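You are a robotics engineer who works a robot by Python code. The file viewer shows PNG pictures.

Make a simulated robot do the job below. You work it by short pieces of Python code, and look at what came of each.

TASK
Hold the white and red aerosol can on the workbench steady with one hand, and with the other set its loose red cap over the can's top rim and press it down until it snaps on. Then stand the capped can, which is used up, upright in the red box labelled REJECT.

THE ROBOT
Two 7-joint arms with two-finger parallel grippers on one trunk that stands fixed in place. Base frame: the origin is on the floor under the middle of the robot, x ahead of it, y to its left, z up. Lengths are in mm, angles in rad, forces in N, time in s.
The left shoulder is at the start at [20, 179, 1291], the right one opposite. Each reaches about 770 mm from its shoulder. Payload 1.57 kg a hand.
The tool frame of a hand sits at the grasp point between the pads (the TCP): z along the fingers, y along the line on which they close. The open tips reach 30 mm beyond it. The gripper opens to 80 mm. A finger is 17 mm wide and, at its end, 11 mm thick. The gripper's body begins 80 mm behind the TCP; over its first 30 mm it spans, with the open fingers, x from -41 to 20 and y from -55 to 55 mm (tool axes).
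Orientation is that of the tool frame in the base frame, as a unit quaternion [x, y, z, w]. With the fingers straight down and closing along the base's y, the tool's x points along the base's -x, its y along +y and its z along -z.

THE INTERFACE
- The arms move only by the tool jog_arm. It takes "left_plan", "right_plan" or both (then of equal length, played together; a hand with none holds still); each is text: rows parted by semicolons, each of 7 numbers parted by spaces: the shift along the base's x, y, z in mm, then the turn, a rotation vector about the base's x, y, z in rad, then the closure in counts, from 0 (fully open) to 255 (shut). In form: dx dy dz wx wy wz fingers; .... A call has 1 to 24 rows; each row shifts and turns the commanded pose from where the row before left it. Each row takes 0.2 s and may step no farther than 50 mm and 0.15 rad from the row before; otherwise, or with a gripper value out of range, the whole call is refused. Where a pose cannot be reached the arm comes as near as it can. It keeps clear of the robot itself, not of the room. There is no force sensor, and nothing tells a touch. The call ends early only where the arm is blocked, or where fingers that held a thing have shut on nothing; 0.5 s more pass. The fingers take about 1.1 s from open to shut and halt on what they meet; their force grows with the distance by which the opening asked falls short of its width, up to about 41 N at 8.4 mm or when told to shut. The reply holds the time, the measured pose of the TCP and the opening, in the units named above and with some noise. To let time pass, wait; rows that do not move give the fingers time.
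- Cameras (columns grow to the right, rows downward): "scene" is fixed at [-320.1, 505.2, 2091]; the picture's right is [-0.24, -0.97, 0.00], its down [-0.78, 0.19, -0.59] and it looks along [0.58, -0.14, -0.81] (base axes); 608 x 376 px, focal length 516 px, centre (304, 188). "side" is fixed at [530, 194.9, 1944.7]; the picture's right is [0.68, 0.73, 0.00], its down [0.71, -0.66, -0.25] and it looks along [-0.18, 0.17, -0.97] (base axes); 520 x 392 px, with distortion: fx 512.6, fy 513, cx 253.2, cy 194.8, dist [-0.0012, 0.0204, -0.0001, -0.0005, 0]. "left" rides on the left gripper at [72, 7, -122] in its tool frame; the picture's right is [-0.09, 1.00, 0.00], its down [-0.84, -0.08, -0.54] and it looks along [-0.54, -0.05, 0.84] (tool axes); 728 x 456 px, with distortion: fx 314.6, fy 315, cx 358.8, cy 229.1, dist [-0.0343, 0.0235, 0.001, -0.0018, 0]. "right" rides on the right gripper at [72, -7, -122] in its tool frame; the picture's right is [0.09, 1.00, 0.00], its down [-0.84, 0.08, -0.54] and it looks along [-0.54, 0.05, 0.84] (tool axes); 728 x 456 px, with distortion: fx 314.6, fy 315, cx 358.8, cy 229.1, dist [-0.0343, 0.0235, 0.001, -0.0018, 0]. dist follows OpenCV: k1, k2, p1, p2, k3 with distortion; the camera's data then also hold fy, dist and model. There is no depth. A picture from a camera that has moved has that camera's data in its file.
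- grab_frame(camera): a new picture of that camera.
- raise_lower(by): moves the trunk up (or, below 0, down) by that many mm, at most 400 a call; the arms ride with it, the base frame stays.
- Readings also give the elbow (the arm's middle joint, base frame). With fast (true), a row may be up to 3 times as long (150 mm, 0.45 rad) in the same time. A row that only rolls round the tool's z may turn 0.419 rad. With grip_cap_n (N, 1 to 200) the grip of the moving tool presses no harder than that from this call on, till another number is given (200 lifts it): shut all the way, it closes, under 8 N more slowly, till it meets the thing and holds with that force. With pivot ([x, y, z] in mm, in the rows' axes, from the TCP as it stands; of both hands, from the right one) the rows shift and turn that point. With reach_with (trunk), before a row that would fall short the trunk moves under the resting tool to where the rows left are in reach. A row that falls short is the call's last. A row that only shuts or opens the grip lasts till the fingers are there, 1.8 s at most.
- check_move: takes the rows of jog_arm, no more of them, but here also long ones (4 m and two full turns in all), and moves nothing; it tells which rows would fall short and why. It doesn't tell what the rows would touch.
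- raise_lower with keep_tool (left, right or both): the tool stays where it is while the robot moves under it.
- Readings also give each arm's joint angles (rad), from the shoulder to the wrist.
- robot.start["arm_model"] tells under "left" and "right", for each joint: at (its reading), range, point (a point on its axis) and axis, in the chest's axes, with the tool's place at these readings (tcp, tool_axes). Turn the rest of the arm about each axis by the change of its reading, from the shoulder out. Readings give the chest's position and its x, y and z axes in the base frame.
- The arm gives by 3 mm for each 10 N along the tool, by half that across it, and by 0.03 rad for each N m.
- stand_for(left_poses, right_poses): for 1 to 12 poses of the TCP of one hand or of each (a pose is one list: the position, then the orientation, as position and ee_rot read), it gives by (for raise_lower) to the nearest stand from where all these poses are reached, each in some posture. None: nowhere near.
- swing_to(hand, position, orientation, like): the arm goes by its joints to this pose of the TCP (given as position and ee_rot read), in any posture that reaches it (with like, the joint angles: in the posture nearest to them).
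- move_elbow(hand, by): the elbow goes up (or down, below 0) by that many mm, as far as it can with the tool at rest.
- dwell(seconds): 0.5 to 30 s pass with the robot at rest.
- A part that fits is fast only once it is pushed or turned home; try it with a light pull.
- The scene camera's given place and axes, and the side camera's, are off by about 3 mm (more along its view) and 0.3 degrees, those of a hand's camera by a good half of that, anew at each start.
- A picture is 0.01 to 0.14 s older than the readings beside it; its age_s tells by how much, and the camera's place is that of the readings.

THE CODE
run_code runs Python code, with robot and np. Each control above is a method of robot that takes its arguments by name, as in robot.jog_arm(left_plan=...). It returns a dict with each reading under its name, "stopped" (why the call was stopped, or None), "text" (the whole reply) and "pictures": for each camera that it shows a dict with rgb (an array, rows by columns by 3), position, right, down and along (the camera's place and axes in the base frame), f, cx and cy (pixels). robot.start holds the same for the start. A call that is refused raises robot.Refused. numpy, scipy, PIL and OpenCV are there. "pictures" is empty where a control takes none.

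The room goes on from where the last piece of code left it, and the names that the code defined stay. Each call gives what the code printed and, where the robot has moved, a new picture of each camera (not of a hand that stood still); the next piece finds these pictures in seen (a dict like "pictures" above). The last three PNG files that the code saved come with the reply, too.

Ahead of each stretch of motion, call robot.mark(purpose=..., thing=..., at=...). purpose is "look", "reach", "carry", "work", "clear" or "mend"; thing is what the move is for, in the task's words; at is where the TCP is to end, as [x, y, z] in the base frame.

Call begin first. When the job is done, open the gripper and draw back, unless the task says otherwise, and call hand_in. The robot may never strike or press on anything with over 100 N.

Request:
begin()

```text
The code runs in /workdir/runs/start0.
t: 0.0
left_position: [356.6, 387.8, 1300.0]
left_ee_rot: [-0.001, 1.0, 0.001, 0.0]
left_grip_width: 79.9
left_joint angles: [-0.26, 2.204, 0.41, 1.477, 2.173, -1.7, 0.162]
left_elbow: [91.5, 408.5, 1461.7]
right_position: [399.3, 38.0, 1262.8]
right_ee_rot: [0.0, 1.0, 0.0, 0.0]
right_grip_width: 80.0
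right_joint angles: [1.901, 0.157, -1.395, 1.346, -1.292, 1.857, -1.883]
right_elbow: [294.5, -196.6, 1390.9]
trunk travel left (down, up): [-344.0, 226.0]
chest position: [-1.0, 0.7, 1291.6]
chest axes: [[1.0, 0.0, 0.0], [0.0, 1.0, 0.0], [0.0, 0.0, 1.0]]
at 0 s; pictures: scene, right, left, side
```

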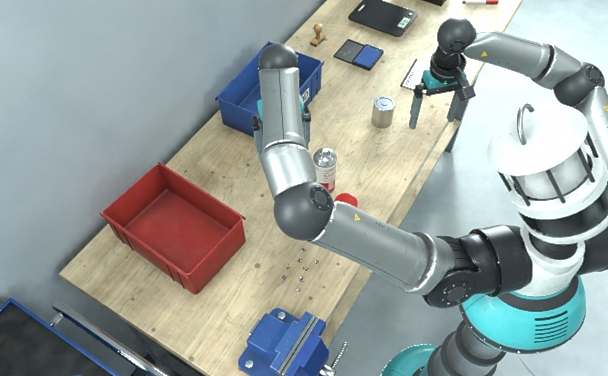

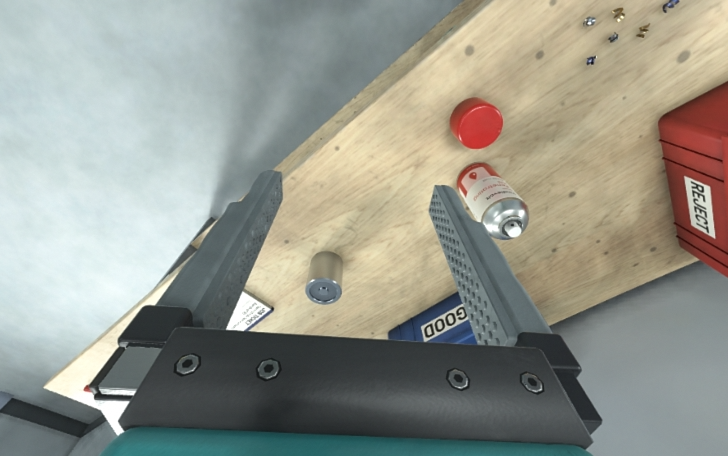

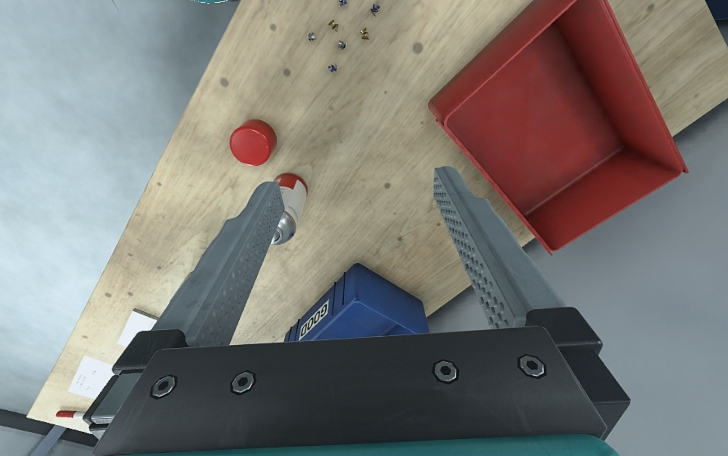

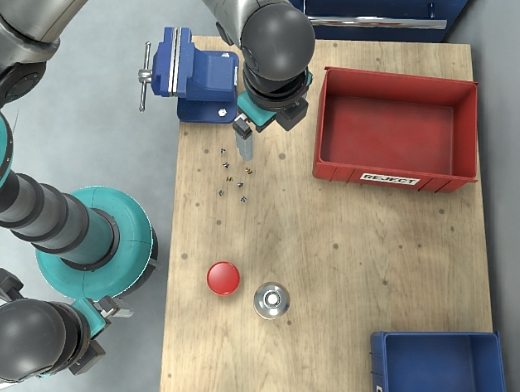

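```python
import cv2, json
from PIL import Image
S=robot.start
print(S.keys())
print(S['text'])
for k,p in S['pictures'].items():
    print(k,{a:b for a,b in p.items() if a!='rgb'})
print(S['arm_model'])
def crop(p,box,s,name):
    im=Image.fromarray(p['rgb']).crop(box)
    im=im.resize((im.width*s,im.height*s),Image.BICUBIC); im.save(name)
P=S['pictures']
crop(P['side'],(190,240,310,340),8,'a.png')
crop(P['right'],(430,80,560,250),6,'b.png')
crop(P['scene'],(290,130,390,230),8,'c.png')
```

```text
dict_keys(['stopped', 'text', 't', 'left_position', 'left_ee_rot', 'left_grip_width', 'left_joint angles', 'left_elbow', 'right_position', 'right_ee_rot', 'right_grip_width', 'right_joint angles', 'right_elbow', 'trunk travel left (down, up)', 'chest position', 'chest axes', 'pictures', 'arm_model'])
t: 0.0
left_position: [356.6, 387.8, 1300.0]
left_ee_rot: [-0.001, 1.0, 0.001, 0.0]
left_grip_width: 79.9
left_joint angles: [-0.26, 2.204, 0.41, 1.477, 2.173, -1.7, 0.162]
left_elbow: [91.5, 408.5, 1461.7]
right_position: [399.3, 38.0, 1262.8]
right_ee_rot: [0.0, 1.0, 0.0, 0.0]
right_grip_width: 80.0
right_joint angles: [1.901, 0.157, -1.395, 1.346, -1.292, 1.857, -1.883]
right_elbow: [294.5, -196.6, 1390.9]
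trunk travel left (down, up): [-344.0, 226.0]
chest position: [-1.0, 0.7, 1291.6]
chest axes: [[1.0, 0.0, 0.0], [0.0, 1.0, 0.0], [0.0, 0.0, 1.0]]
scene {'position': array([-320.1,  505.2, 2091. ]), 'right': array([-0.2361, -0.9717,  0.    ]), 'down': array([-0.7833,  0.1903, -0.5919]), 'along': array([ 0.5751, -0.1398, -0.806 ]), 'f': 516.5, 'cx': 304.0, 'cy': 188.0, 'age_s': 0.035}
right {'position': array([ 328.5,   29.5, 1385.2]), 'right': array([-9.340e-02,  9.957e-01, -9.000e-04]), 'down': array([0.8366, 0.0789, 0.5421]), 'along': array([ 0.5398,  0.0499, -0.8403]), 'f': 314.6, 'cx': 358.8, 'cy': 229.1, 'fy': 315.0, 'dist': array([-0.0343,  0.0235,  0.001 , -0.0018,  0.    ]), 'model': 'radial', 'age_s': 0.027}
left {'position': array([ 284. ,  393.3, 1421.9]), 'right': array([ 9.220e-02,  9.958e-01, -6.000e-04]), 'down': array([ 0.836 , -0.0771,  0.5431]), 'along': array([ 0.5408, -0.0506, -0.8396]), 'f': 314.6, 'cx': 358.8, 'cy': 229.1, 'fy': 315.0, 'dist': array([-0.0343,  0.0235,  0.001 , -0.0018,  0.    ]), 'model': 'radial', 'age_s': 0.03}
side {'position': array([ 530. ,  194.9, 1944.7]), 'right': array([0.6827, 0.7307, 0.    ]), 'down': array([ 0.7083, -0.6618, -0.2457]), 'along': array([-0.1795,  0.1677, -0.9694]), 'f': 512.6, 'cx': 253.2, 'cy': 194.8, 'fy': 513.0, 'dist': array([-0.0012,  0.0204, -0.0001, -0.0005,  0.    ]), 'model': 'radial', 'age_s': 0.024}
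{'left': {'at': [-0.25918, 2.20383, 0.41015, 1.47672, 2.17346, -1.70013, 0.16144], 'range': [[-1.15192, 2.96706], [-0.40143, 2.56563], [-2.56563, 2.56563], [0.03491, 2.51327], [-2.86234, 2.86234], [-2.00713, 2.00713], [-3.00197, 3.00197]], 'point': [[20.0, 113.2, 0.0], [20.0, 179.2, 0.0], [33.2, 249.7, 50.0], [91.6, 407.3, 168.7], [177.5, 417.0, 195.7], [356.4, 387.9, 219.3], [356.4, 387.9, 164.3]], 'axis': [[0.0, -1.0, 0.0], [0.9666, 0.0, -0.2563], [-0.1516, -0.8062, -0.5719], [0.1959, 0.5425, -0.8169], [-0.9788, 0.1592, -0.129], [-0.1605, -0.987, -0.0002], [-0.0002, -0.0001, 1.0]], 'slides': [False, False, False, False, False, False, False], 'tcp': [356.4, 387.9, 9.3], 'tool_axes': [[-1.0, -0.0003, -0.0002], [-0.0003, 1.0, 0.0001], [0.0002, 0.0001, -1.0]]}, 'right': {'at': [1.90084, 0.15708, -1.39417, 1.34565, -1.29224, 1.85686, -1.88321], 'range': [[-1.15192, 2.96706], [-0.40143, 2.56563], [-2.56563, 2.56563], [0.03491, 2.51327], [-2.86234, 2.86234], [-2.00713, 2.00713], [-3.00197, 3.00197]], 'point': [[20.0, -113.2, 0.0], [20.0, -179.2, 0.0], [101.6, -192.9, 28.0], [294.6, -197.2, 99.3], [345.2, -129.2, 131.1], [399.1, 37.7, 182.6], [399.1, 37.7, 127.6]], 'axis': [[0.0, -1.0, 0.0], [0.3241, 0.0, -0.946], [0.9344, -0.1564, 0.3201], [-0.345, -0.1736, 0.9224], [0.295, 0.9129, 0.2821], [-0.9515, 0.3075, 0.0], [0.0, 0.0, -1.0]], 'slides': [False, False, False, False, False, False, False], 'tcp': [399.1, 37.7, -27.4], 'tool_axes': [[-1.0, 0.0001, 0.0], [0.0001, 1.0, 0.0], [0.0, 0.0, -1.0]]}}
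at 0 s; pictures: a.png, b.png, c.png
```

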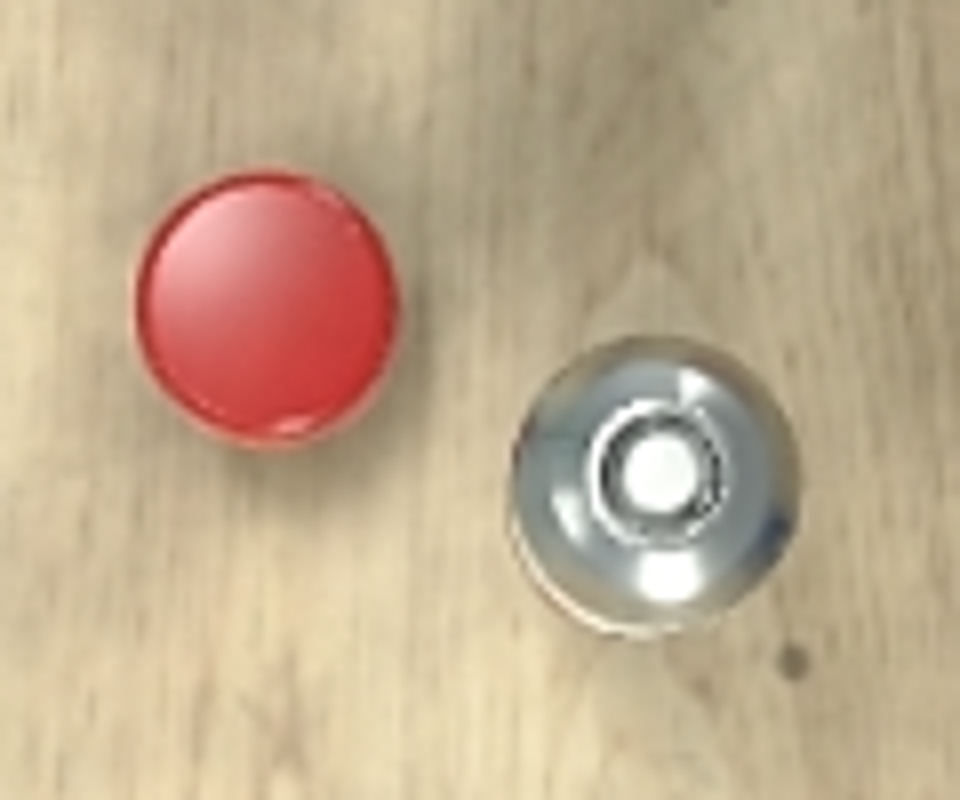

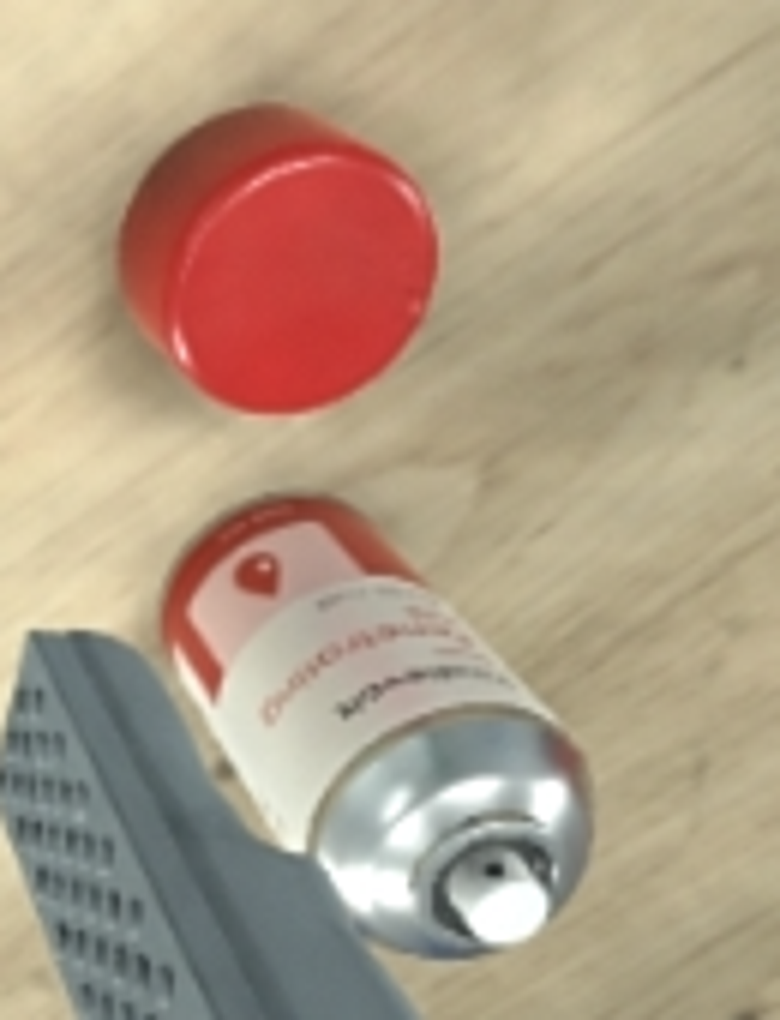

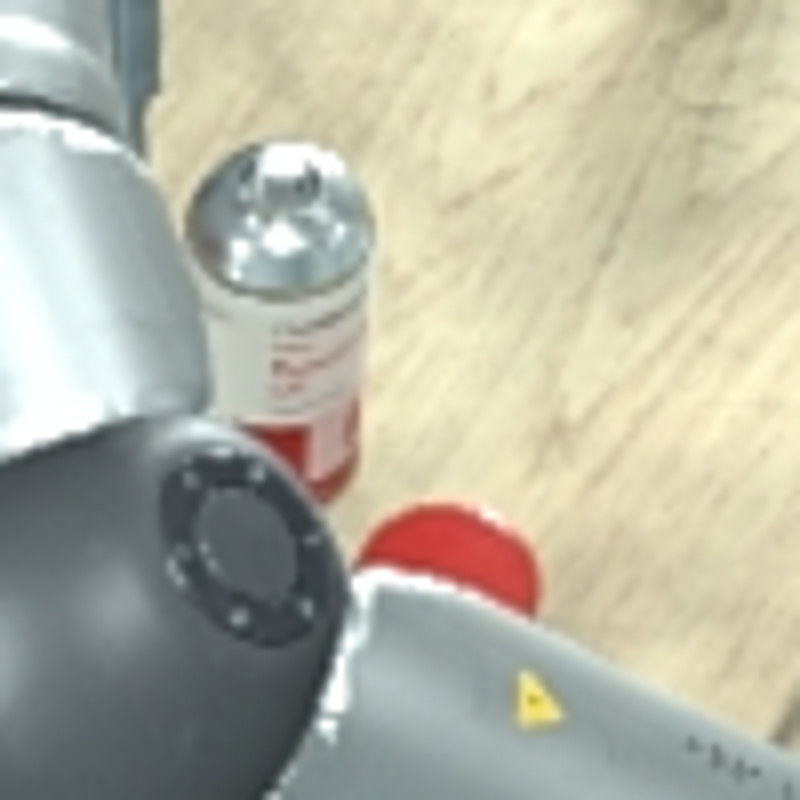

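```python
from scipy.spatial.transform import Rotation as Rot
from scipy.optimize import least_squares
np.set_printoptions(precision=3,suppress=True,linewidth=160)
def KD(p):
    K=np.array([[p['f'],0,p['cx']],[0,p.get('fy',p['f']),p['cy']],[0,0,1.]])
    return K,np.array(p.get('dist',np.zeros(5)),float)
def RM(p):
    M=np.array([p['right'],p['down'],p['along']],float)
    u,s,v=np.linalg.svd(M); return u@v
def ray(p,uv):
    K,D=KD(p)
    x=cv2.undistortPoints(np.array([[uv]],float),K,D)[0,0]
    d=RM(p).T@np.array([x[0],x[1],1.]); return np.array(p['position'],float),d/np.linalg.norm(d)
def proj(p,X):
    K,D=KD(p); X=np.atleast_2d(np.array(X,float))
    Xc=(X-p['position'])@RM(p).T
    return cv2.projectPoints(Xc.reshape(-1,1,3),np.zeros(3),np.zeros(3),K,D)[0][:,0]
def tri(obs):
    A=np.zeros((3,3));b=np.zeros(3)
    for p,uv in obs:
        o,d=ray(p,uv);M=np.eye(3)-np.outer(d,d);A+=M;b+=M@o
    X=np.linalg.solve(A,b)
    return X,[ (proj(p,X)[0]-uv).round(1).tolist() for p,uv in obs]
def onz(p,uv,z):
    o,d=ray(p,uv);return o+d*(z-o[2])/d[2]
def unc(box,s,uv): return (box[0]+uv[0]/s-.5,box[1]+uv[1]/s-.5)
print('captop',tri([(P['side'],unc((190,240),8,(267,303))),(P['right'],unc((430,80),6,(303,280))),(P['left'],(249,145))]))
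print('nozzle',tri([(P['side'],unc((190,240),8,(662,470))),(P['right'],unc((430,80),6,(510,912))),(P['scene'],unc((290,130),8,(283,158)))]))
crop(P['left'],(210,100,330,260),6,'a.png')
crop(P['left'],(200,0,460,250),4,'b.png')
crop(P['side'],(160,130,360,390),4,'c.png')
```

```text
captop (array([424.895, 209.963, 941.293]), [[-1.0, 1.1], [1.4, -1.7], [1.3, 1.4]])
nozzle (array([ 521.889,  244.892, 1061.48 ]), [[-0.7, 2.1], [2.5, 0.3], [-0.2, 0.6]])
at 0 s; pictures: a.png, b.png, c.png
```

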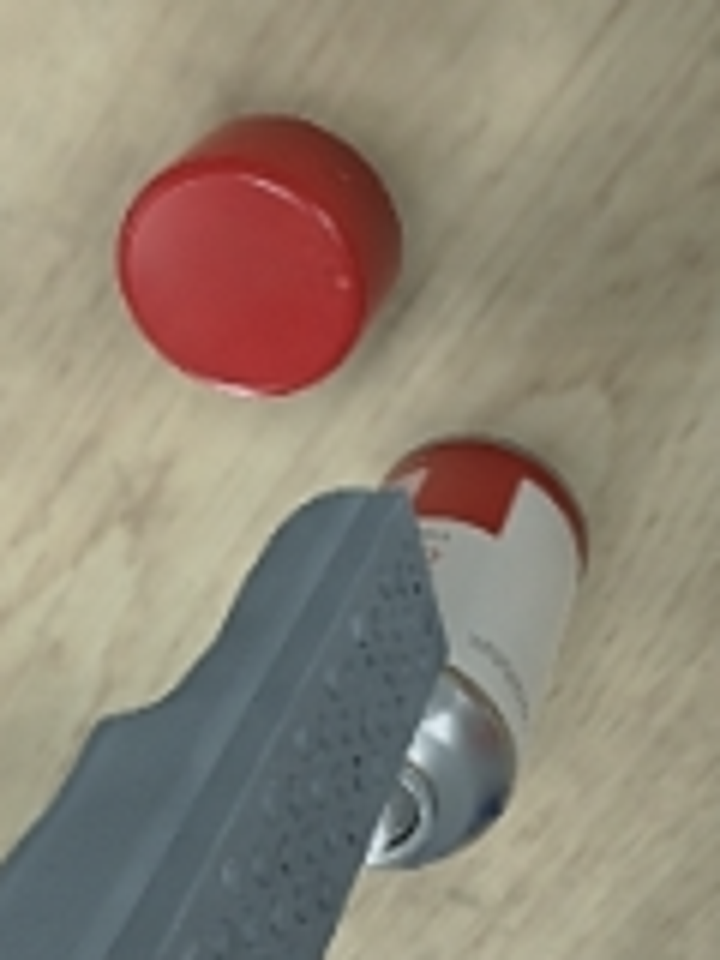

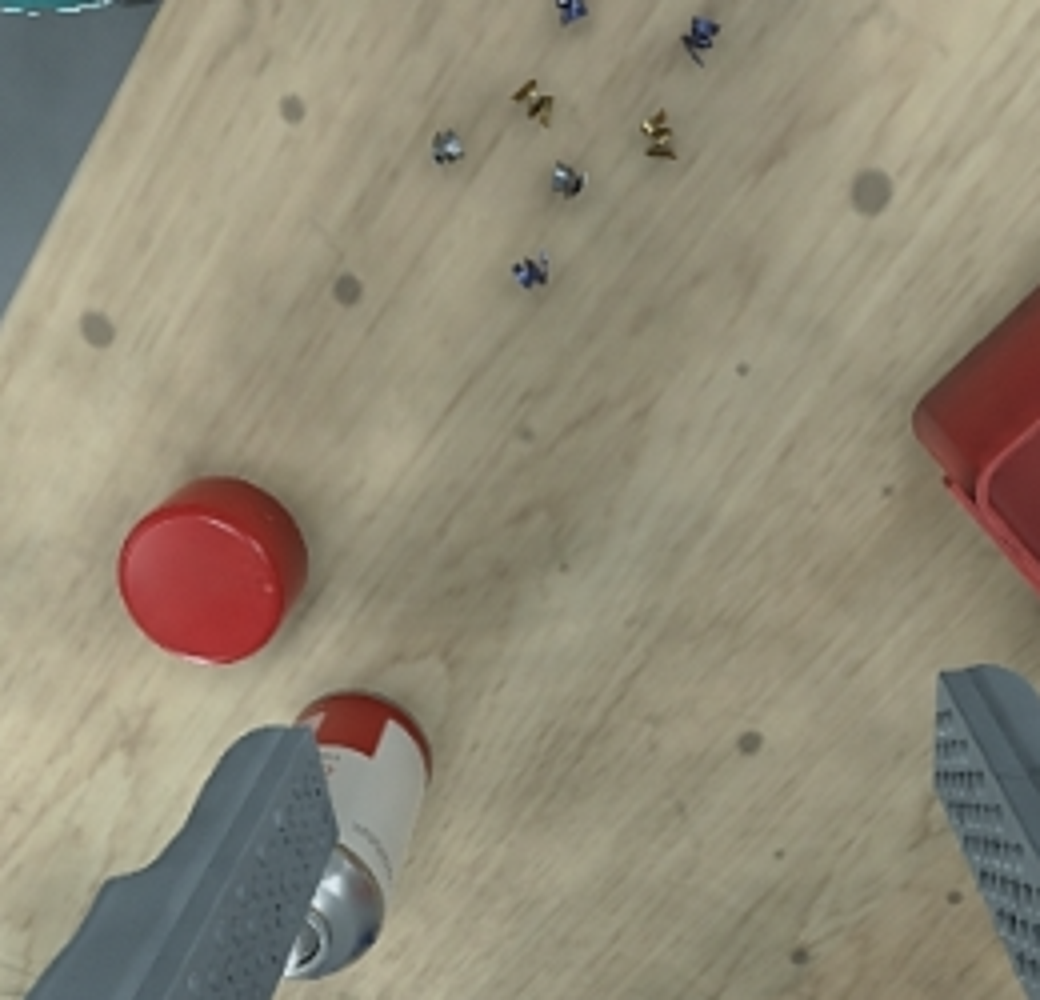

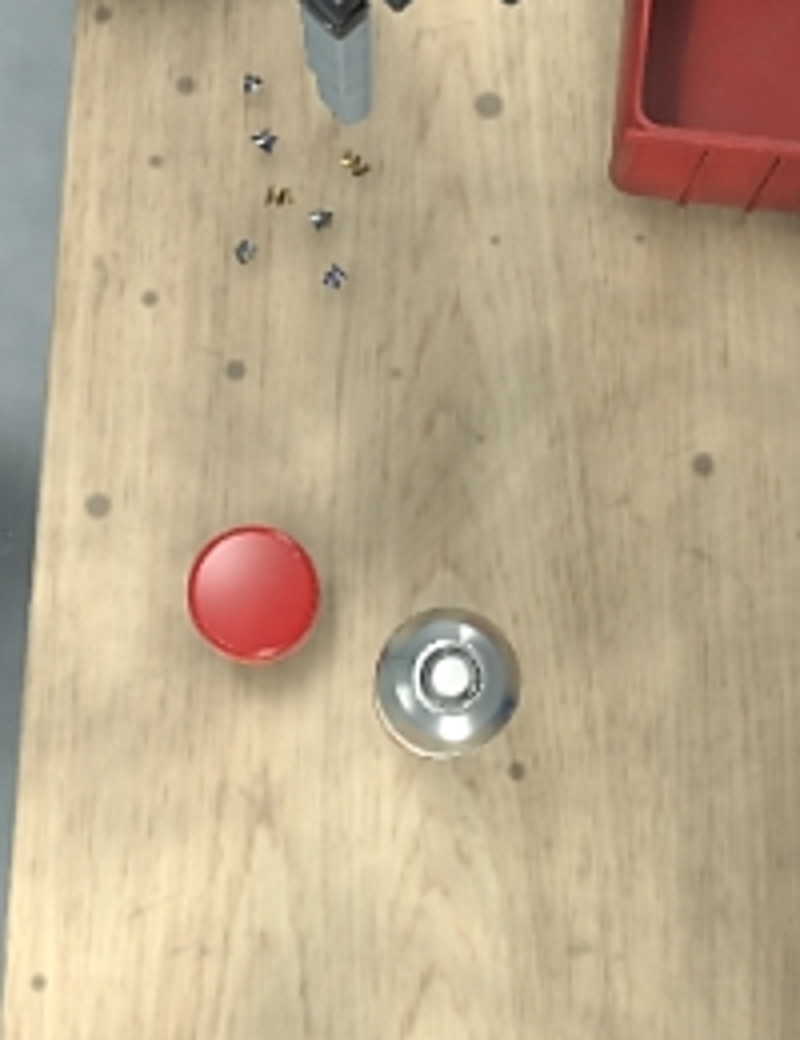

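```python
def blob(p,uv,r=5):
    g=p['rgb'].astype(float).mean(2); u,v=uv
    for _ in range(4):
        i,j=int(round(v)),int(round(u))
        i0,j0=max(i-r,0),max(j-r,0)
        w=g[i0:i+r+1,j0:j+r+1]
        bg=np.percentile(w,75); mn=w.min()
        m=np.clip(bg-w-(bg-mn)*0.35,0,None)
        yy,xx=np.mgrid[i0:i0+w.shape[0],j0:j0+w.shape[1]]
        u,v=(m*xx).sum()/m.sum(),(m*yy).sum()/m.sum()
    return np.array([u,v])
sd=lambda a:unc((160,130),4,a); lf=lambda a:unc((200,0),4,a)
kn=[dict(side=sd((97,505)),left=lf((97,328)),right=(469,50)),
dict(side=sd((235,370)),left=lf((347,290)),right=(540,54)),
dict(side=sd((149,298)),left=lf((291,108))),
dict(side=sd((488,104)),left=lf((871,191)),right=(684,56)),
dict(side=sd((703,464)),left=lf((749,742)),right=(573,195)),
dict(side=sd((494,240)),left=lf((742,369)),right=(625,97))]
for i,k in enumerate(kn):
    for c in k: k[c]=blob(P[c],k[c],9 if (i==3 and c!='side') else 6)
    print(k,tri([(P[c],k[c]) for c in k]))
def up(p,name,s=2):
    Image.fromarray(p['rgb']).resize((p['rgb'].shape[1]*s,p['rgb'].shape[0]*s),Image.BICUBIC).save(name)
up(P['side'],'a.png',3);up(P['scene'],'b.png',3);up(P['right'],'c.png')
```

```text
{'side': array([184.126, 255.996]), 'left': array([223.961,  82.061]), 'right': array([469.026,  50.368])} (array([336.098, 182.387, 899.93 ]), [[-0.3, 1.4], [0.8, 0.9], [1.9, -2.4]])
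{'side': array([218.357, 222.084]), 'left': array([286.382,  72.003]), 'right': array([539.22 ,  54.625])} (array([331.494, 280.463, 898.502]), [[-0.3, 1.5], [0.9, 0.7], [2.2, -2.3]])
{'side': array([197.119, 204.169]), 'left': array([272.689,  26.924])} (array([272.534, 275.075, 907.905]), [[-0.3, -0.1], [0.4, 0.5]])
{'side': array([281.621, 155.992]), 'left': array([417.2  ,  47.672]), 'right': array([682.785,  56.433])} (array([316.93 , 477.467, 895.879]), [[-0.1, 1.5], [0.9, 0.5], [2.6, -2.4]])
{'side': array([335.29 , 246.005]), 'left': array([386.873, 185.351]), 'right': array([571.567, 194.022])} (array([532.257, 422.557, 897.862]), [[-0.3, 1.5], [0.6, 0.2], [1.4, -0.9]])
{'side': array([283.414, 189.561]), 'left': array([385.148,  92.024]), 'right': array([623.909,  97.528])} (array([373.329, 427.744, 896.989]), [[-0.3, 1.6], [1.0, 0.4], [2.1, -1.7]])
at 0 s; pictures: a.png, b.png, c.png
```

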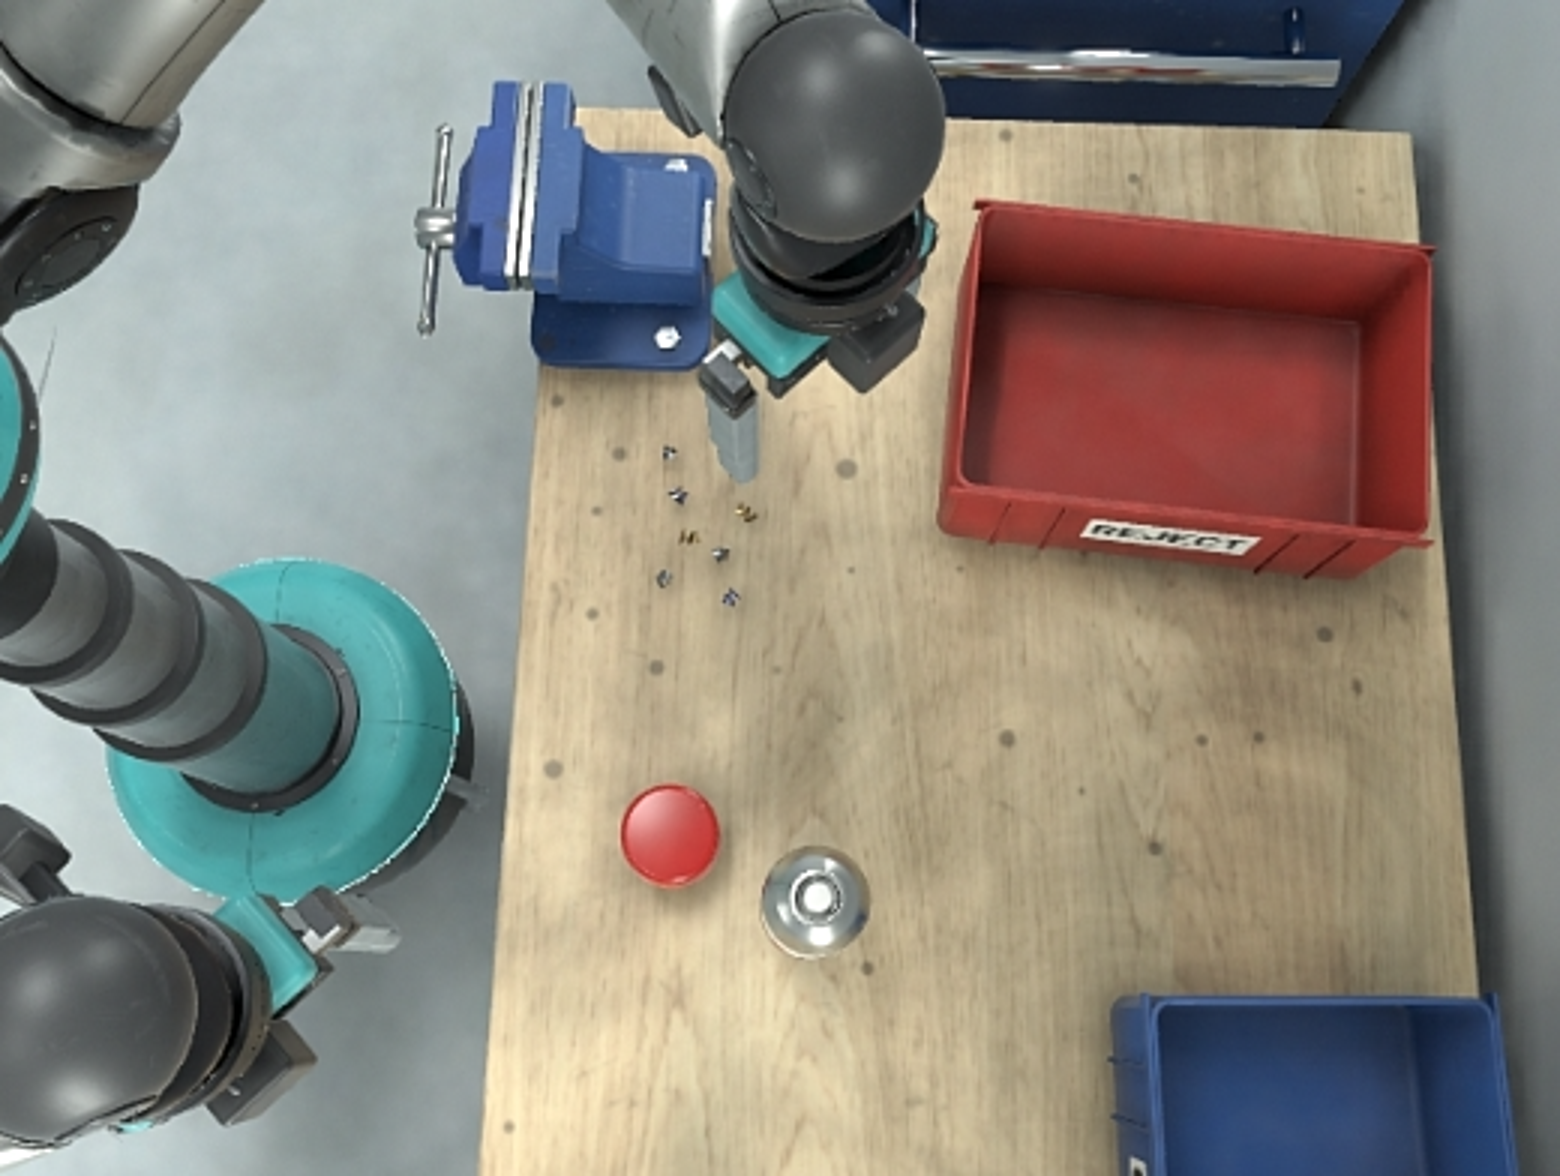

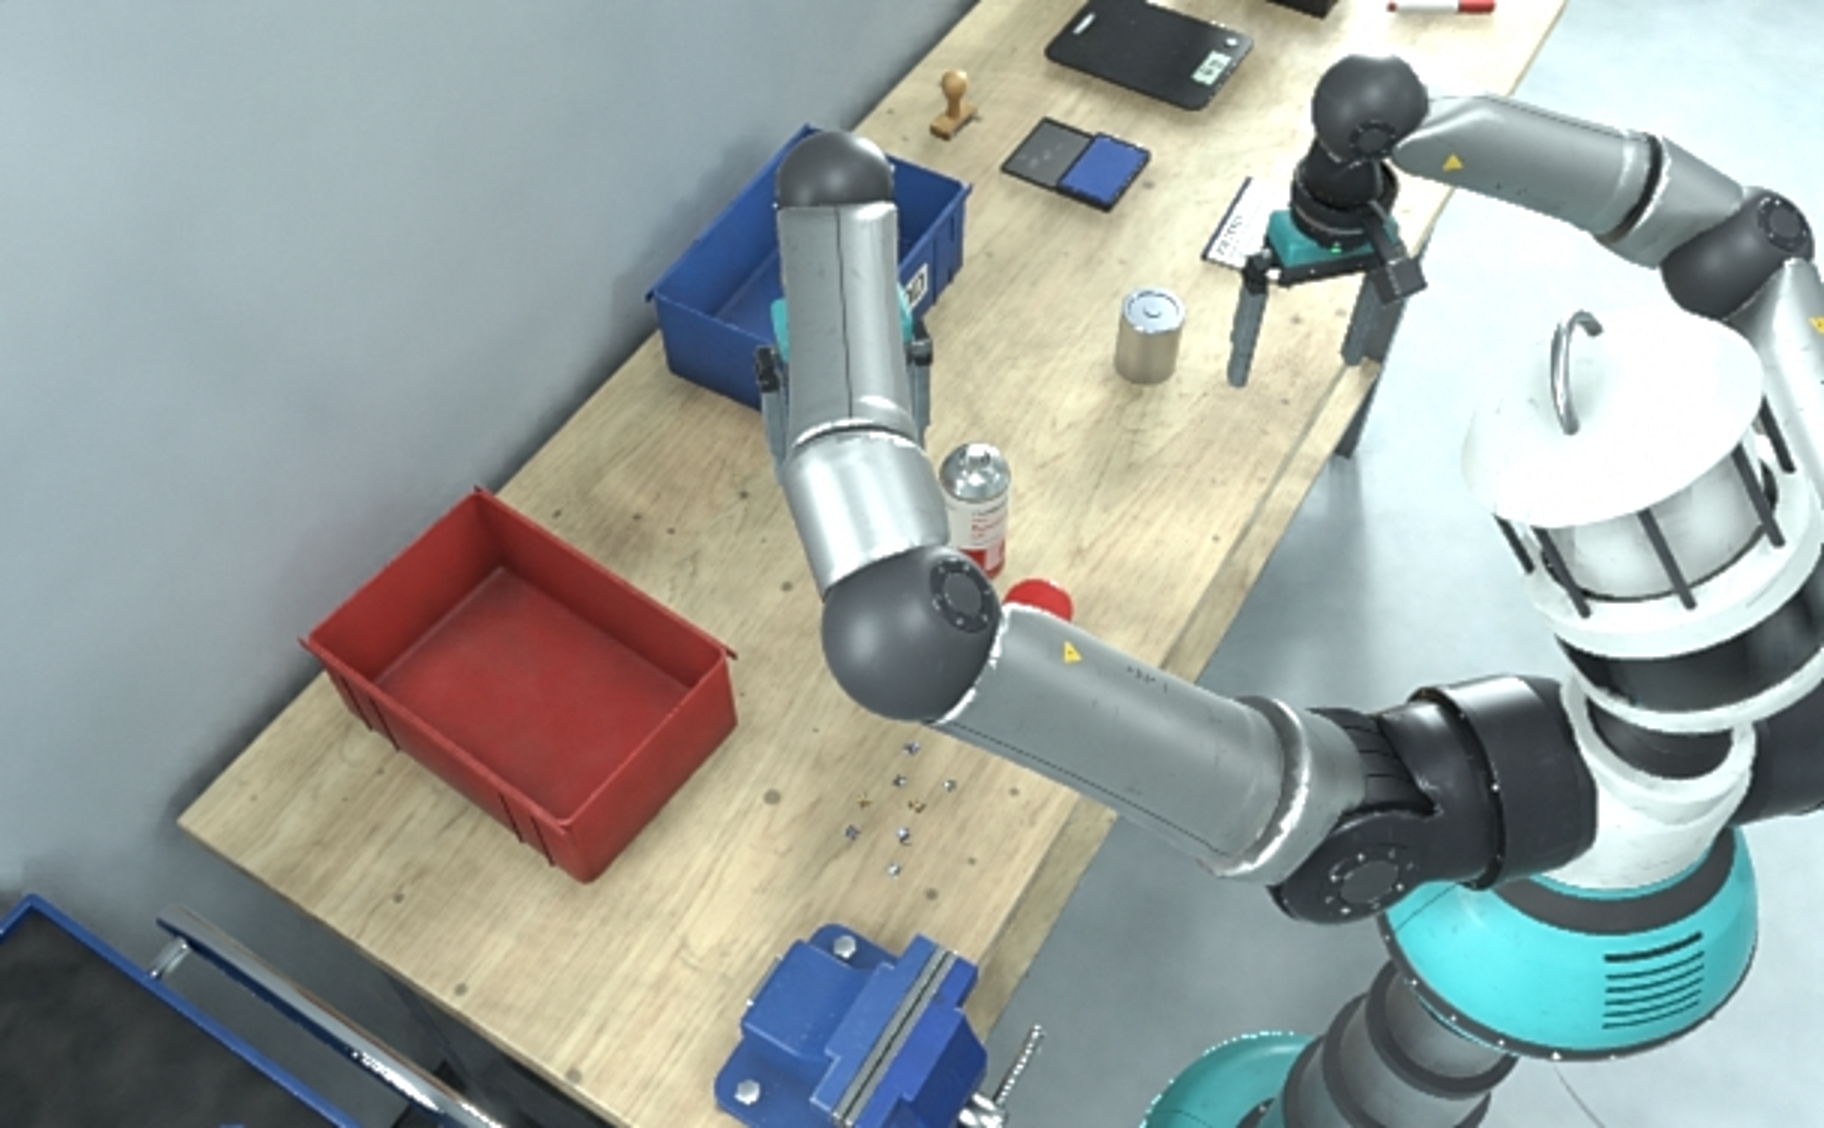

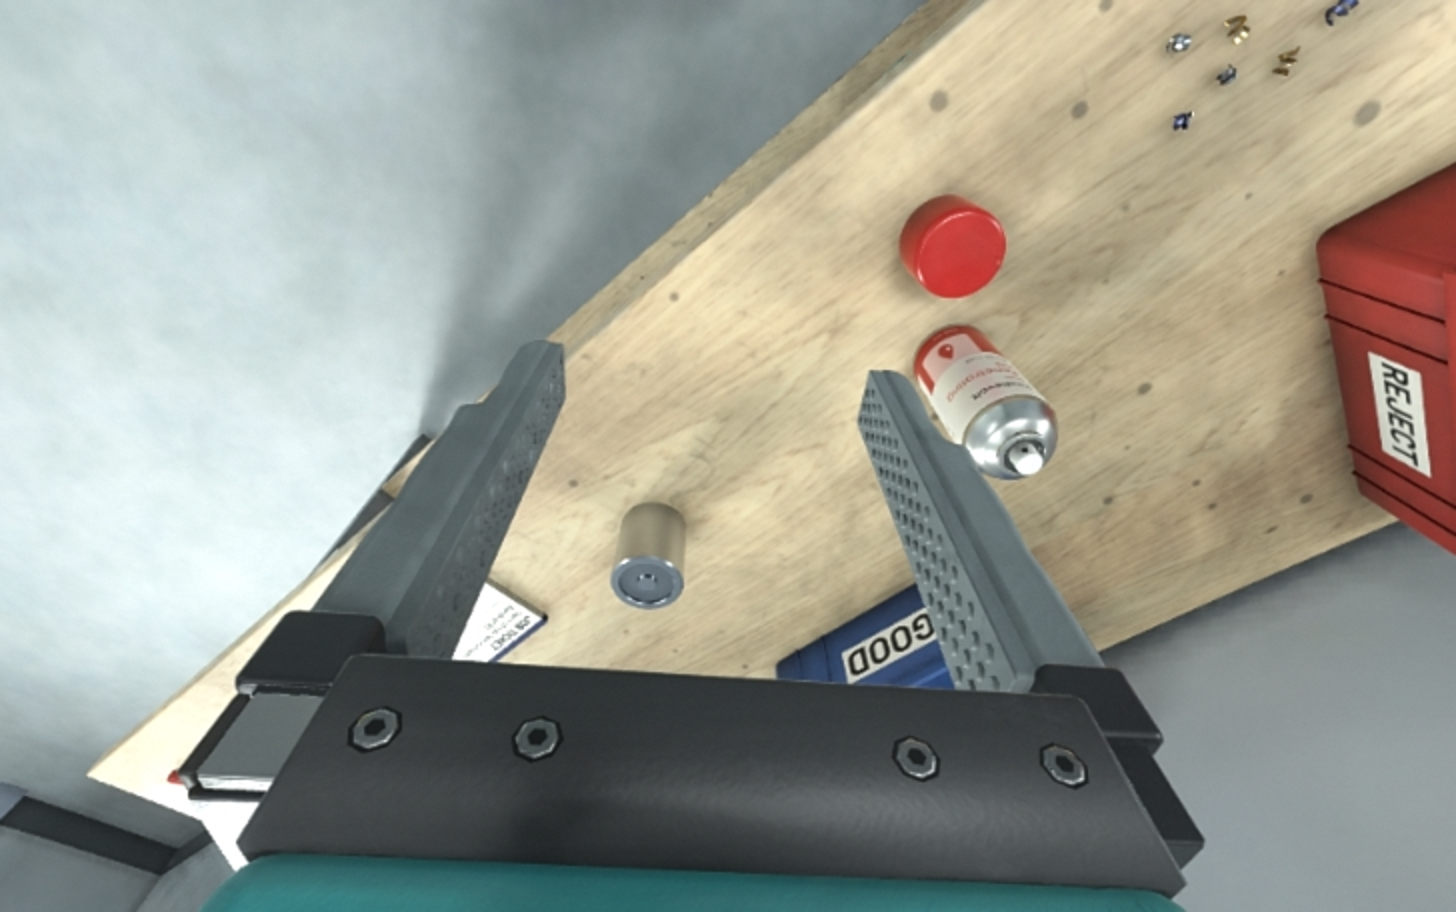

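```python
u3=lambda a:(a[0]/3-.5,a[1]/3-.5); u2=lambda a:(a[0]/2-.5,a[1]/2-.5)
# knots from the side view, predicted into others
ks=[(553,768),(656,667),(591,613),(846,468),(1007,738),(851,570),(867,968),(509,1127),(619,454),(597,511),(1202,741),(1258,737),(1154,848),(1324,634),(1357,687),(1081,791),(1005,135),(1133,178),(557,400)]
Z0=898
for c in ['scene','left','right']:
    im=cv2.resize(P[c]['rgb'],None,fx=2,fy=2,interpolation=cv2.INTER_CUBIC).copy()
    for i,k in enumerate(ks):
        X=onz(P['side'],u3(k),Z0); uv=proj(P[c],X)[0]
        cv2.circle(im,(int(uv[0]*2+1),int(uv[1]*2+1)),12,(255,0,255),1); cv2.putText(im,str(i),(int(uv[0]*2+12),int(uv[1]*2)),0,0.5,(255,0,255),1)
    Image.fromarray(im).save(c+'.png')
for n,a,b in [('rimA',(950,488),(727,652)),('rimB',(1428,540),(480,490)),('rimC',(1430,250),(305,640)),('rimD',(982,205),(565,828))]:
    pass
prs=[((950,488),(728,655)),((1428,540),(480,490)),((1430,250),(305,640)),((982,205),(565,828))]
for a,b in prs: print(tri([(P['side'],u3(a)),(P['scene'],u3(b))]))
print('floor',tri([(P['side'],u3((1360,322))),(P['left'],(622,148))]))
print('steel',tri([(P['scene'],u3((1152,311))),(P['right'],u2((647,580)))]))
print('vise',tri([(P['scene'],u3((945,953))),(P['side'],u3((517,288)))]))
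print('edge',onz(P['side'],u3((540,370)),Z0),onz(P['side'],u3((481,1170)),Z0))
print('blue',tri([(P['scene'],u3((652,295))),(P['side'],u3((1495,997)))]))
```

```text
(array([ 393.427,  488.03 , 1015.808]), [[0.7, -0.3], [0.5, 0.1]])
(array([ 620.665,  677.619, 1017.581]), [[-1.7, 0.7], [-1.1, -0.5]])
(array([ 491.705,  829.811, 1018.127]), [[-1.1, 0.5], [-0.8, -0.4]])
(array([ 267.614,  638.298, 1017.936]), [[-0.8, 0.4], [-0.8, -0.2]])
floor (array([492.106, 823.552, 909.115]), [[-0.6, 1.3], [2.3, -0.5]])
steel (array([724.83 ,   2.598, 978.009]), [[0.1, 0.7], [-0.2, 1.3]])
vise (array([ 101.814,  377.633, 1014.779]), [[0.6, 0.1], [0.7, -0.3]])
edge [107.931 369.009 898.   ] [495.479 -18.162 898.   ]
blue (array([ 827.252,  494.474, 1021.136]), [[-1.1, -0.5], [-2.1, 0.6]])
at 0 s; pictures: scene.png, left.png, right.png
```

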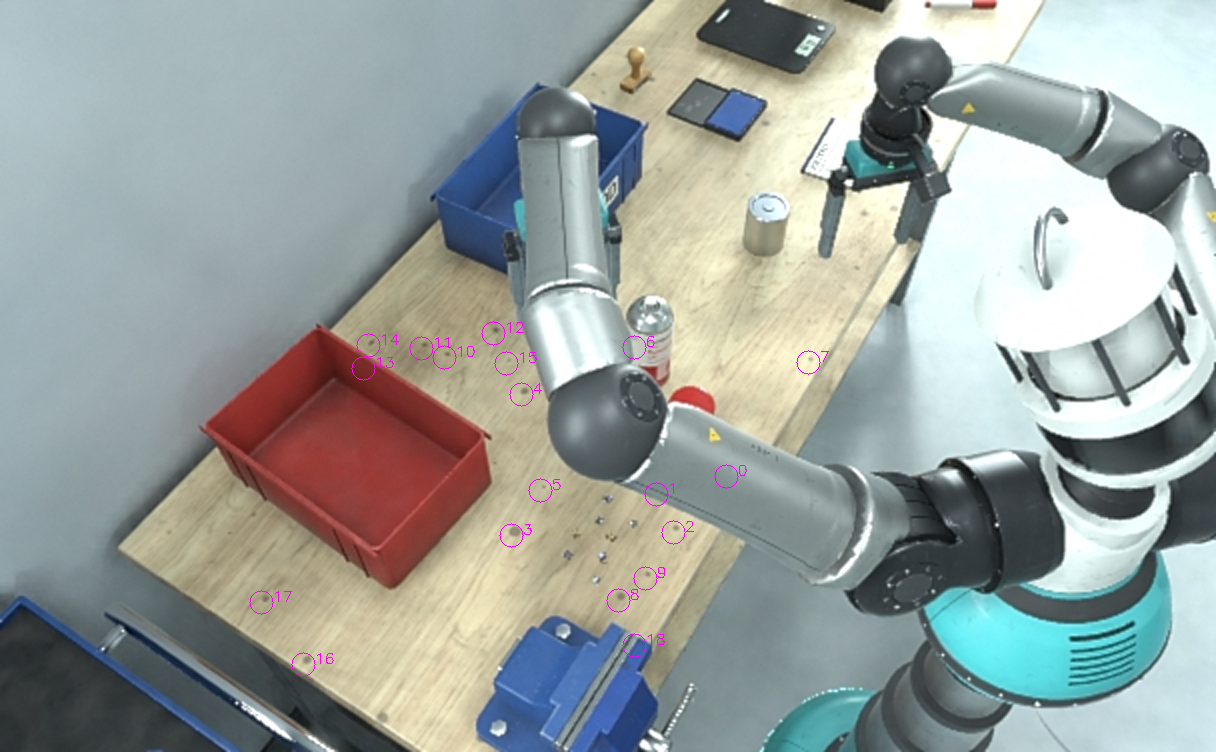

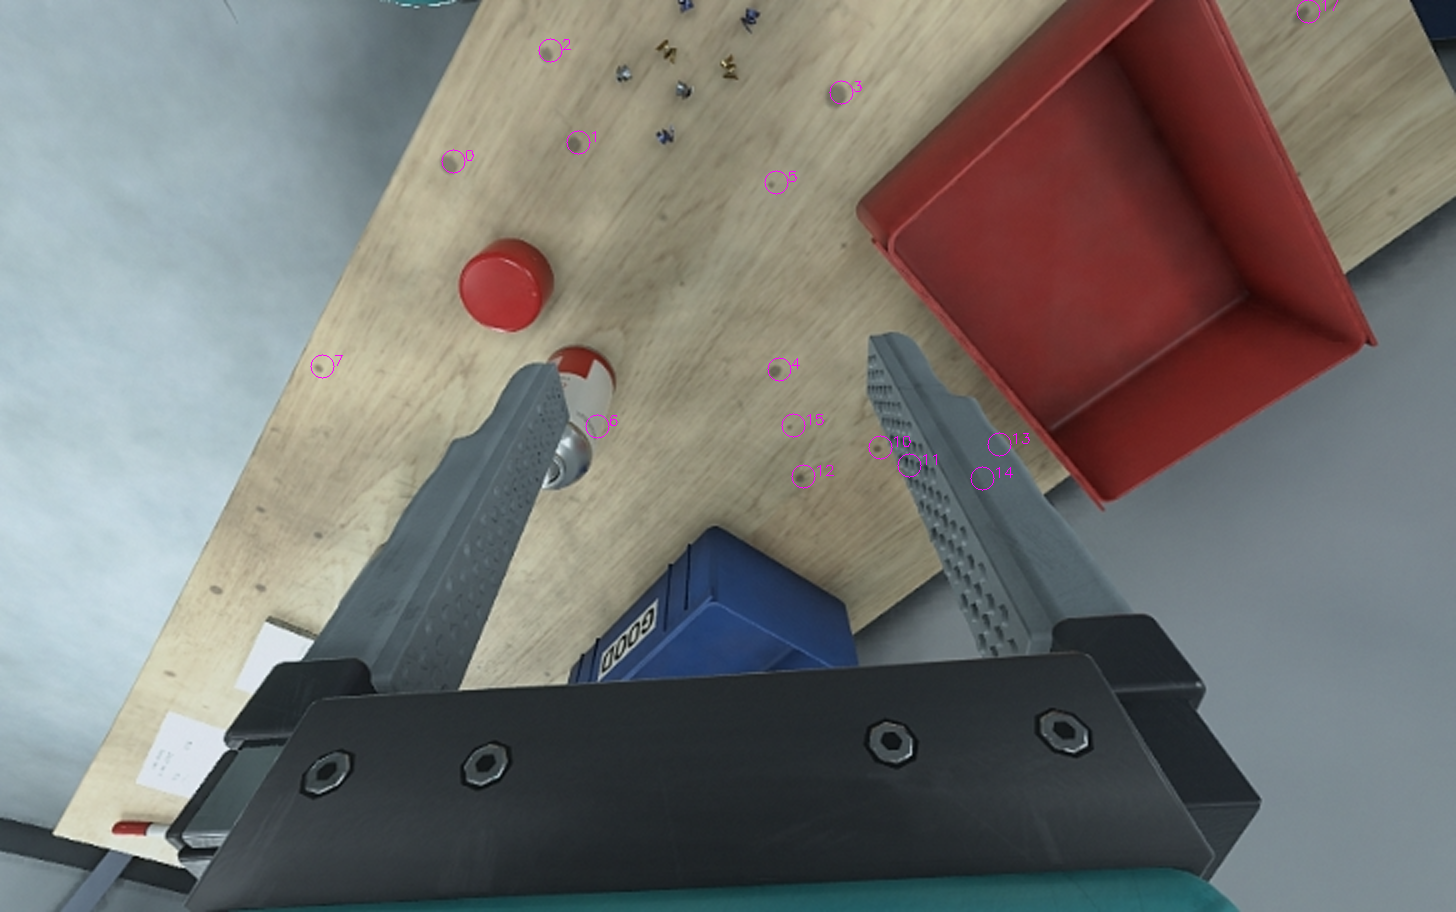

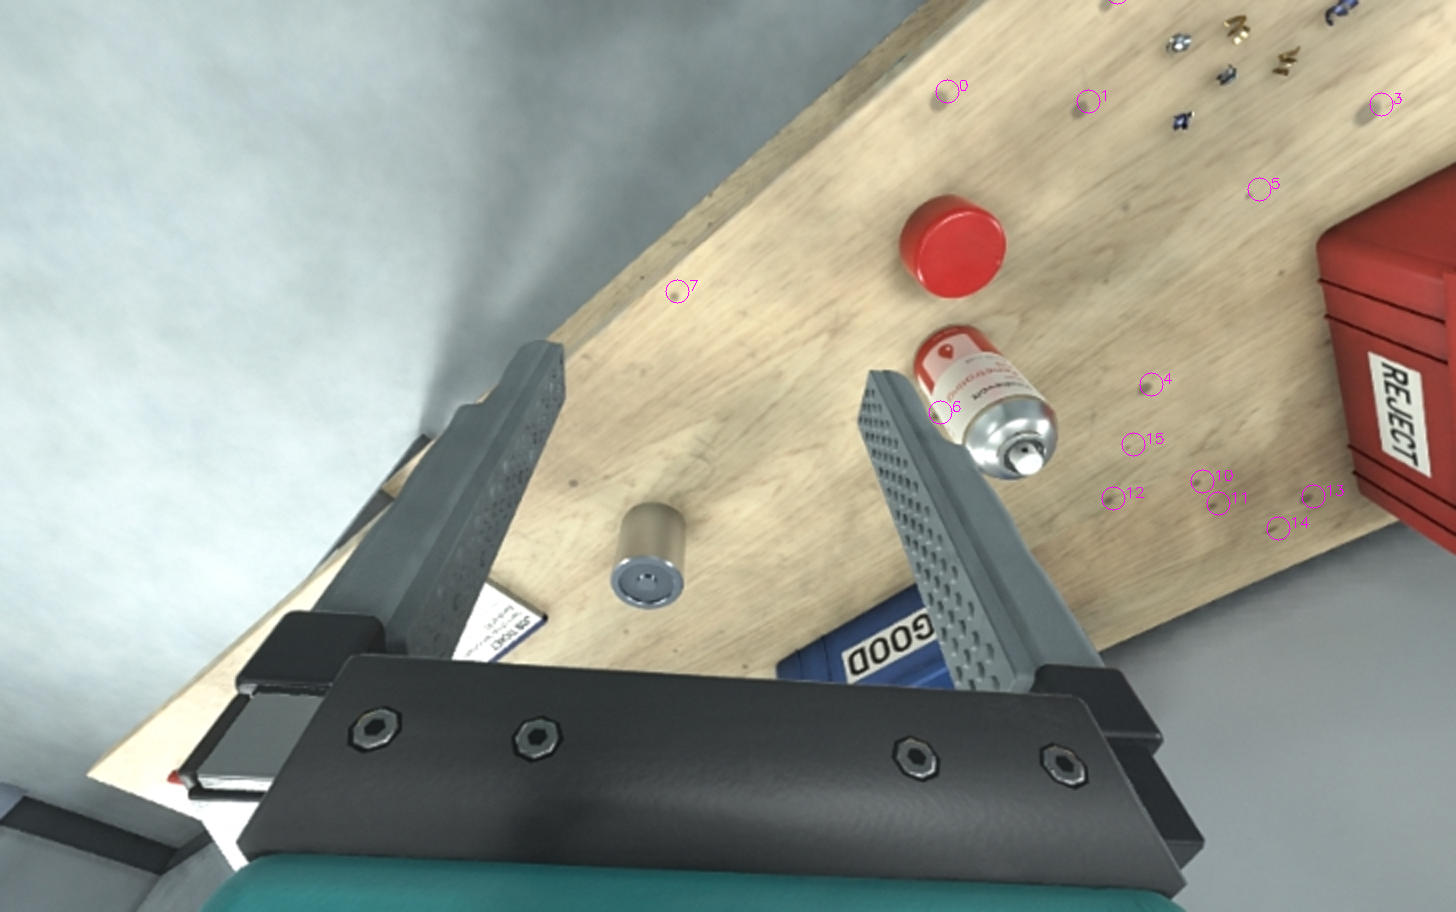

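```python
vis=dict(side=range(19),scene=[2,3,4,7,8,9,10,11,12,14,16,17],left=[0,1,2,3,4,5,7,10,12,15],right=[0,1,3,4,5,7,10,11,12,13,14])
off=dict(scene=(1.3,-1.8),left=(-2,1),right=(-3.5,2.5))
OBS=[] # (picture, camname, knot, uv)
KN=np.array([onz(P['side'],u3(k),Z0)[:2] for k in ks])
for c in vis:
    for i in vis[c]:
        g=np.array(u3(ks[i])) if c=='side' else proj(P[c],[*KN[i],Z0])[0]+off[c]
        r={'side':5,'scene':4}.get(c,5)
        if i==3: r+=3
        if i in(0,1) and c in('left','right'): r+=2
        uv=blob(P[c],g,r); OBS.append((P[c],c,i,uv))
CAMS=['side','scene','left','right']
def corr(p,e):
    q=dict(p); M=RM(p)
    q['position']=np.array(p['position'])+M.T@e[:3]
    M2=Rot.from_rotvec(e[3:]).as_matrix()@M
    q['right'],q['down'],q['along']=M2; return q
SIG=dict(side=[3,3,5,.005,.005,.005],scene=[3,3,5,.005,.005,.005],left=[1.7,1.7,2.5,.003,.003,.003],right=[1.7,1.7,2.5,.003,.003,.003])
def BA():
    n=len(KN)
    def f(x):
        E={c:x[6*i:6*i+6] for i,c in enumerate(CAMS)}; z=x[24]; K=x[25:].reshape(-1,2)
        r=[]; cache={}
        for p,c,i,uv in OBS:
            if id(p) not in cache: cache[id(p)]=proj(corr(p,E[c]),np.c_[K,np.full(n,z)])
            r+=list((cache[id(p)][i]-uv)/0.35)
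        for c in CAMS: r+=list(E[c]/SIG[c])
        return np.array(r)
    s=least_squares(f,np.r_[np.zeros(24),898,KN.ravel()],loss='soft_l1',f_scale=2,x_scale='jac')
    return s
s=BA();E={c:s.x[6*i:6*i+6] for i,c in enumerate(CAMS)};ZT=s.x[24];KN=s.x[25:].reshape(-1,2)
print(E,ZT,np.sqrt(np.linalg.inv(s.jac.T@s.jac)[24,24]));print((s.fun[:-24]*.35).round(1))
Q={c:corr(P[c],E[c]) for c in CAMS}
print('captop',tri([(Q['side'],unc((190,240),8,(267,303))),(Q['right'],unc((430,80),6,(303,280))),(Q['left'],unc((210,100),6,(240,280)))]))
print('nozzle',tri([(Q['side'],unc((190,240),8,(662,470))),(Q['right'],unc((430,80),6,(510,912))),(Q['scene'],unc((290,130),8,(283,158)))]))
def circ(c,r,z,n=72):
    t=np.linspace(0,2*np.pi,n);return np.c_[c[0]+r*np.cos(t),c[1]+r*np.sin(t),np.full(n,z)]
def over(p,box,s,curves,name=None):
    im=np.array(Image.fromarray(p['rgb']).crop(box).resize(((box[2]-box[0])*s,(box[3]-box[1])*s),Image.BICUBIC))
    for X in curves:
        uv=(proj(p,X)+.5-box[:2])*s
        for u in uv:
            if np.all(np.abs(u)<1e4): cv2.circle(im,(int(u[0]),int(u[1])),1,(0,255,0),-1)
    if name: Image.fromarray(im).save(name)
    return im
def fitcirc(obs,x0,fix=None):
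    def f(x):
        z=x[3] if fix is None else fix
        r=[]
        for p,pts in obs:
            U=proj(p,circ(x[:2],x[2],z,1500))
            for uv in pts:
                r.append(cv2.pointPolygonTest(U.astype(np.float32),tuple(map(float,uv)),True))
        return np.array(r)
    def f2(x):
        z=x[3] if fix is None else fix
        return np.array([np.linalg.norm(onz(p,uv,z)[:2]-x[:2])-x[2] for p,pts in obs for uv in pts])
    s=least_squares(f2,x0); return s.x,s.fun.round(1)
R6=lambda L:[unc((430,80),6,a) for a in L]; L6=lambda L:[unc((210,100),6,a) for a in L]; S8=lambda L:[unc((190,240),8,a) for a in L]
print('cap bottom',fitcirc([(Q['right'],R6([(119,255),(135,195),(185,135),(265,102),(310,110)])),(Q['left'],L6([(265,114),(330,133),(385,185),(402,240),(225,124)]))],[425,210,33,ZT],ZT))
print('cap top',fitcirc([(Q['right'],R6([(439,255),(420,325),(360,385),(275,414),(215,398)])),(Q['left'],L6([(116,250),(135,320),(190,375),(260,396),(320,378)])),(Q['side'],S8([(134,305),(267,168),(402,305),(172,208),(362,208)]))],[425,210,33,940]))
print('can bottom',fitcirc([(Q['right'],R6([(162,610),(185,550),(230,512),(290,494),(335,503)])),(Q['left'],L6([(400,462),(470,437),(540,462),(580,510),(588,555)]))],[522,245,33,ZT],ZT))
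print('can rim',fitcirc([(Q['right'],R6([(309,845),(335,785),(400,730),(480,708),(550,727),(594,810)])),(Q['left'],L6([(450,665),(490,695),(515,750)])),(Q['side'],S8([(512,475),(655,334),(802,480),(555,375),(758,375),(655,622)]))],[522,245,33,1030]))
```

```text
{'side': array([-0.545, -0.972,  0.422,  0.006, -0.001,  0.001]), 'scene': array([-0.693,  1.414,  1.368, -0.001,  0.001,  0.003]), 'left': array([ 0.433,  0.926,  2.326,  0.001, -0.001,  0.001]), 'right': array([-0.607, -0.318, -2.483,  0.   ,  0.   , -0.001])} 897.3148079938134 3.4167718900831887
[-0.  -0.1 -0.1 -0.  -0.  -0.   0.1 -0.2  0.  -0.  -0.1 -0.   0.   0.  -0.2 -0.   0.   0.   0.1  0.1  0.1  0.1  0.  -0.2  0.   0.   0.  -0.   0.1  0.   0.
  0.   0.1  4.3 -0.2 -0.6  0.   0.  -0.1  0.2  0.1  0.1  0.2  0.2 -4.7 -3.7 -0.   0.1  0.1  0.2  0.1  0.1  0.3 -0.2  0.2  0.1  0.1 -0.1 -0.3  1.1  0.  -0.8
 -0.   0.1 -0.   0.1 -0.1  0.1 -0.1  0.1  0.1  0.1  0.1 -0.  -0.1 -0.2  0.  -0.1  0.1 -0.1  0.  -0.1  0.   0.   0.  -0.  -0.  -0.   0.   0.  -0.   0.  -0.1
 -0.1 -0.   0.1  0.1  0.1 -0.   0.1 -0.1 -0.   0.1 -0.1]
captop (array([427.508, 209.404, 939.231]), [[-0.3, -0.2], [-0.2, 0.4], [0.3, 0.1]])
nozzle (array([ 524.089,  245.346, 1058.701]), [[0.2, 0.5], [0.9, 0.7], [0.4, 0.5]])
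cap bottom (array([427.796, 209.378,  32.363, 897.315]), array([ 0.2, -0.1, -0.2,  0.5,  0.2,  0.1, -0.3,  0.1, -0.1, -0.4]))
cap top (array([427.463, 209.443,  32.414, 937.794]), array([-0.2,  0.3, -0.6, -0.1, -0.2,  0.3,  0.4,  0.3,  0.1, -0.9, -0.6,  0.1,  1. , -0.1,  0.3]))
can bottom (array([524.671, 244.704,  31.938, 897.315]), array([-0.5,  0. , -0. ,  0.1, -0.4,  0.6,  0.2, -0.5, -0.1,  0.5]))
can rim (array([ 523.867,  245.45 ,   31.492, 1024.225]), array([ 0.7,  0.2, -0.2, -0.5, -1.2, -0.3,  0. ,  0.5, -0.2,  0.6,  0.2,  0.3,  0.5,  0.4, -1. ]))
at 0 s; pictures: none, as the robot has not moved
```

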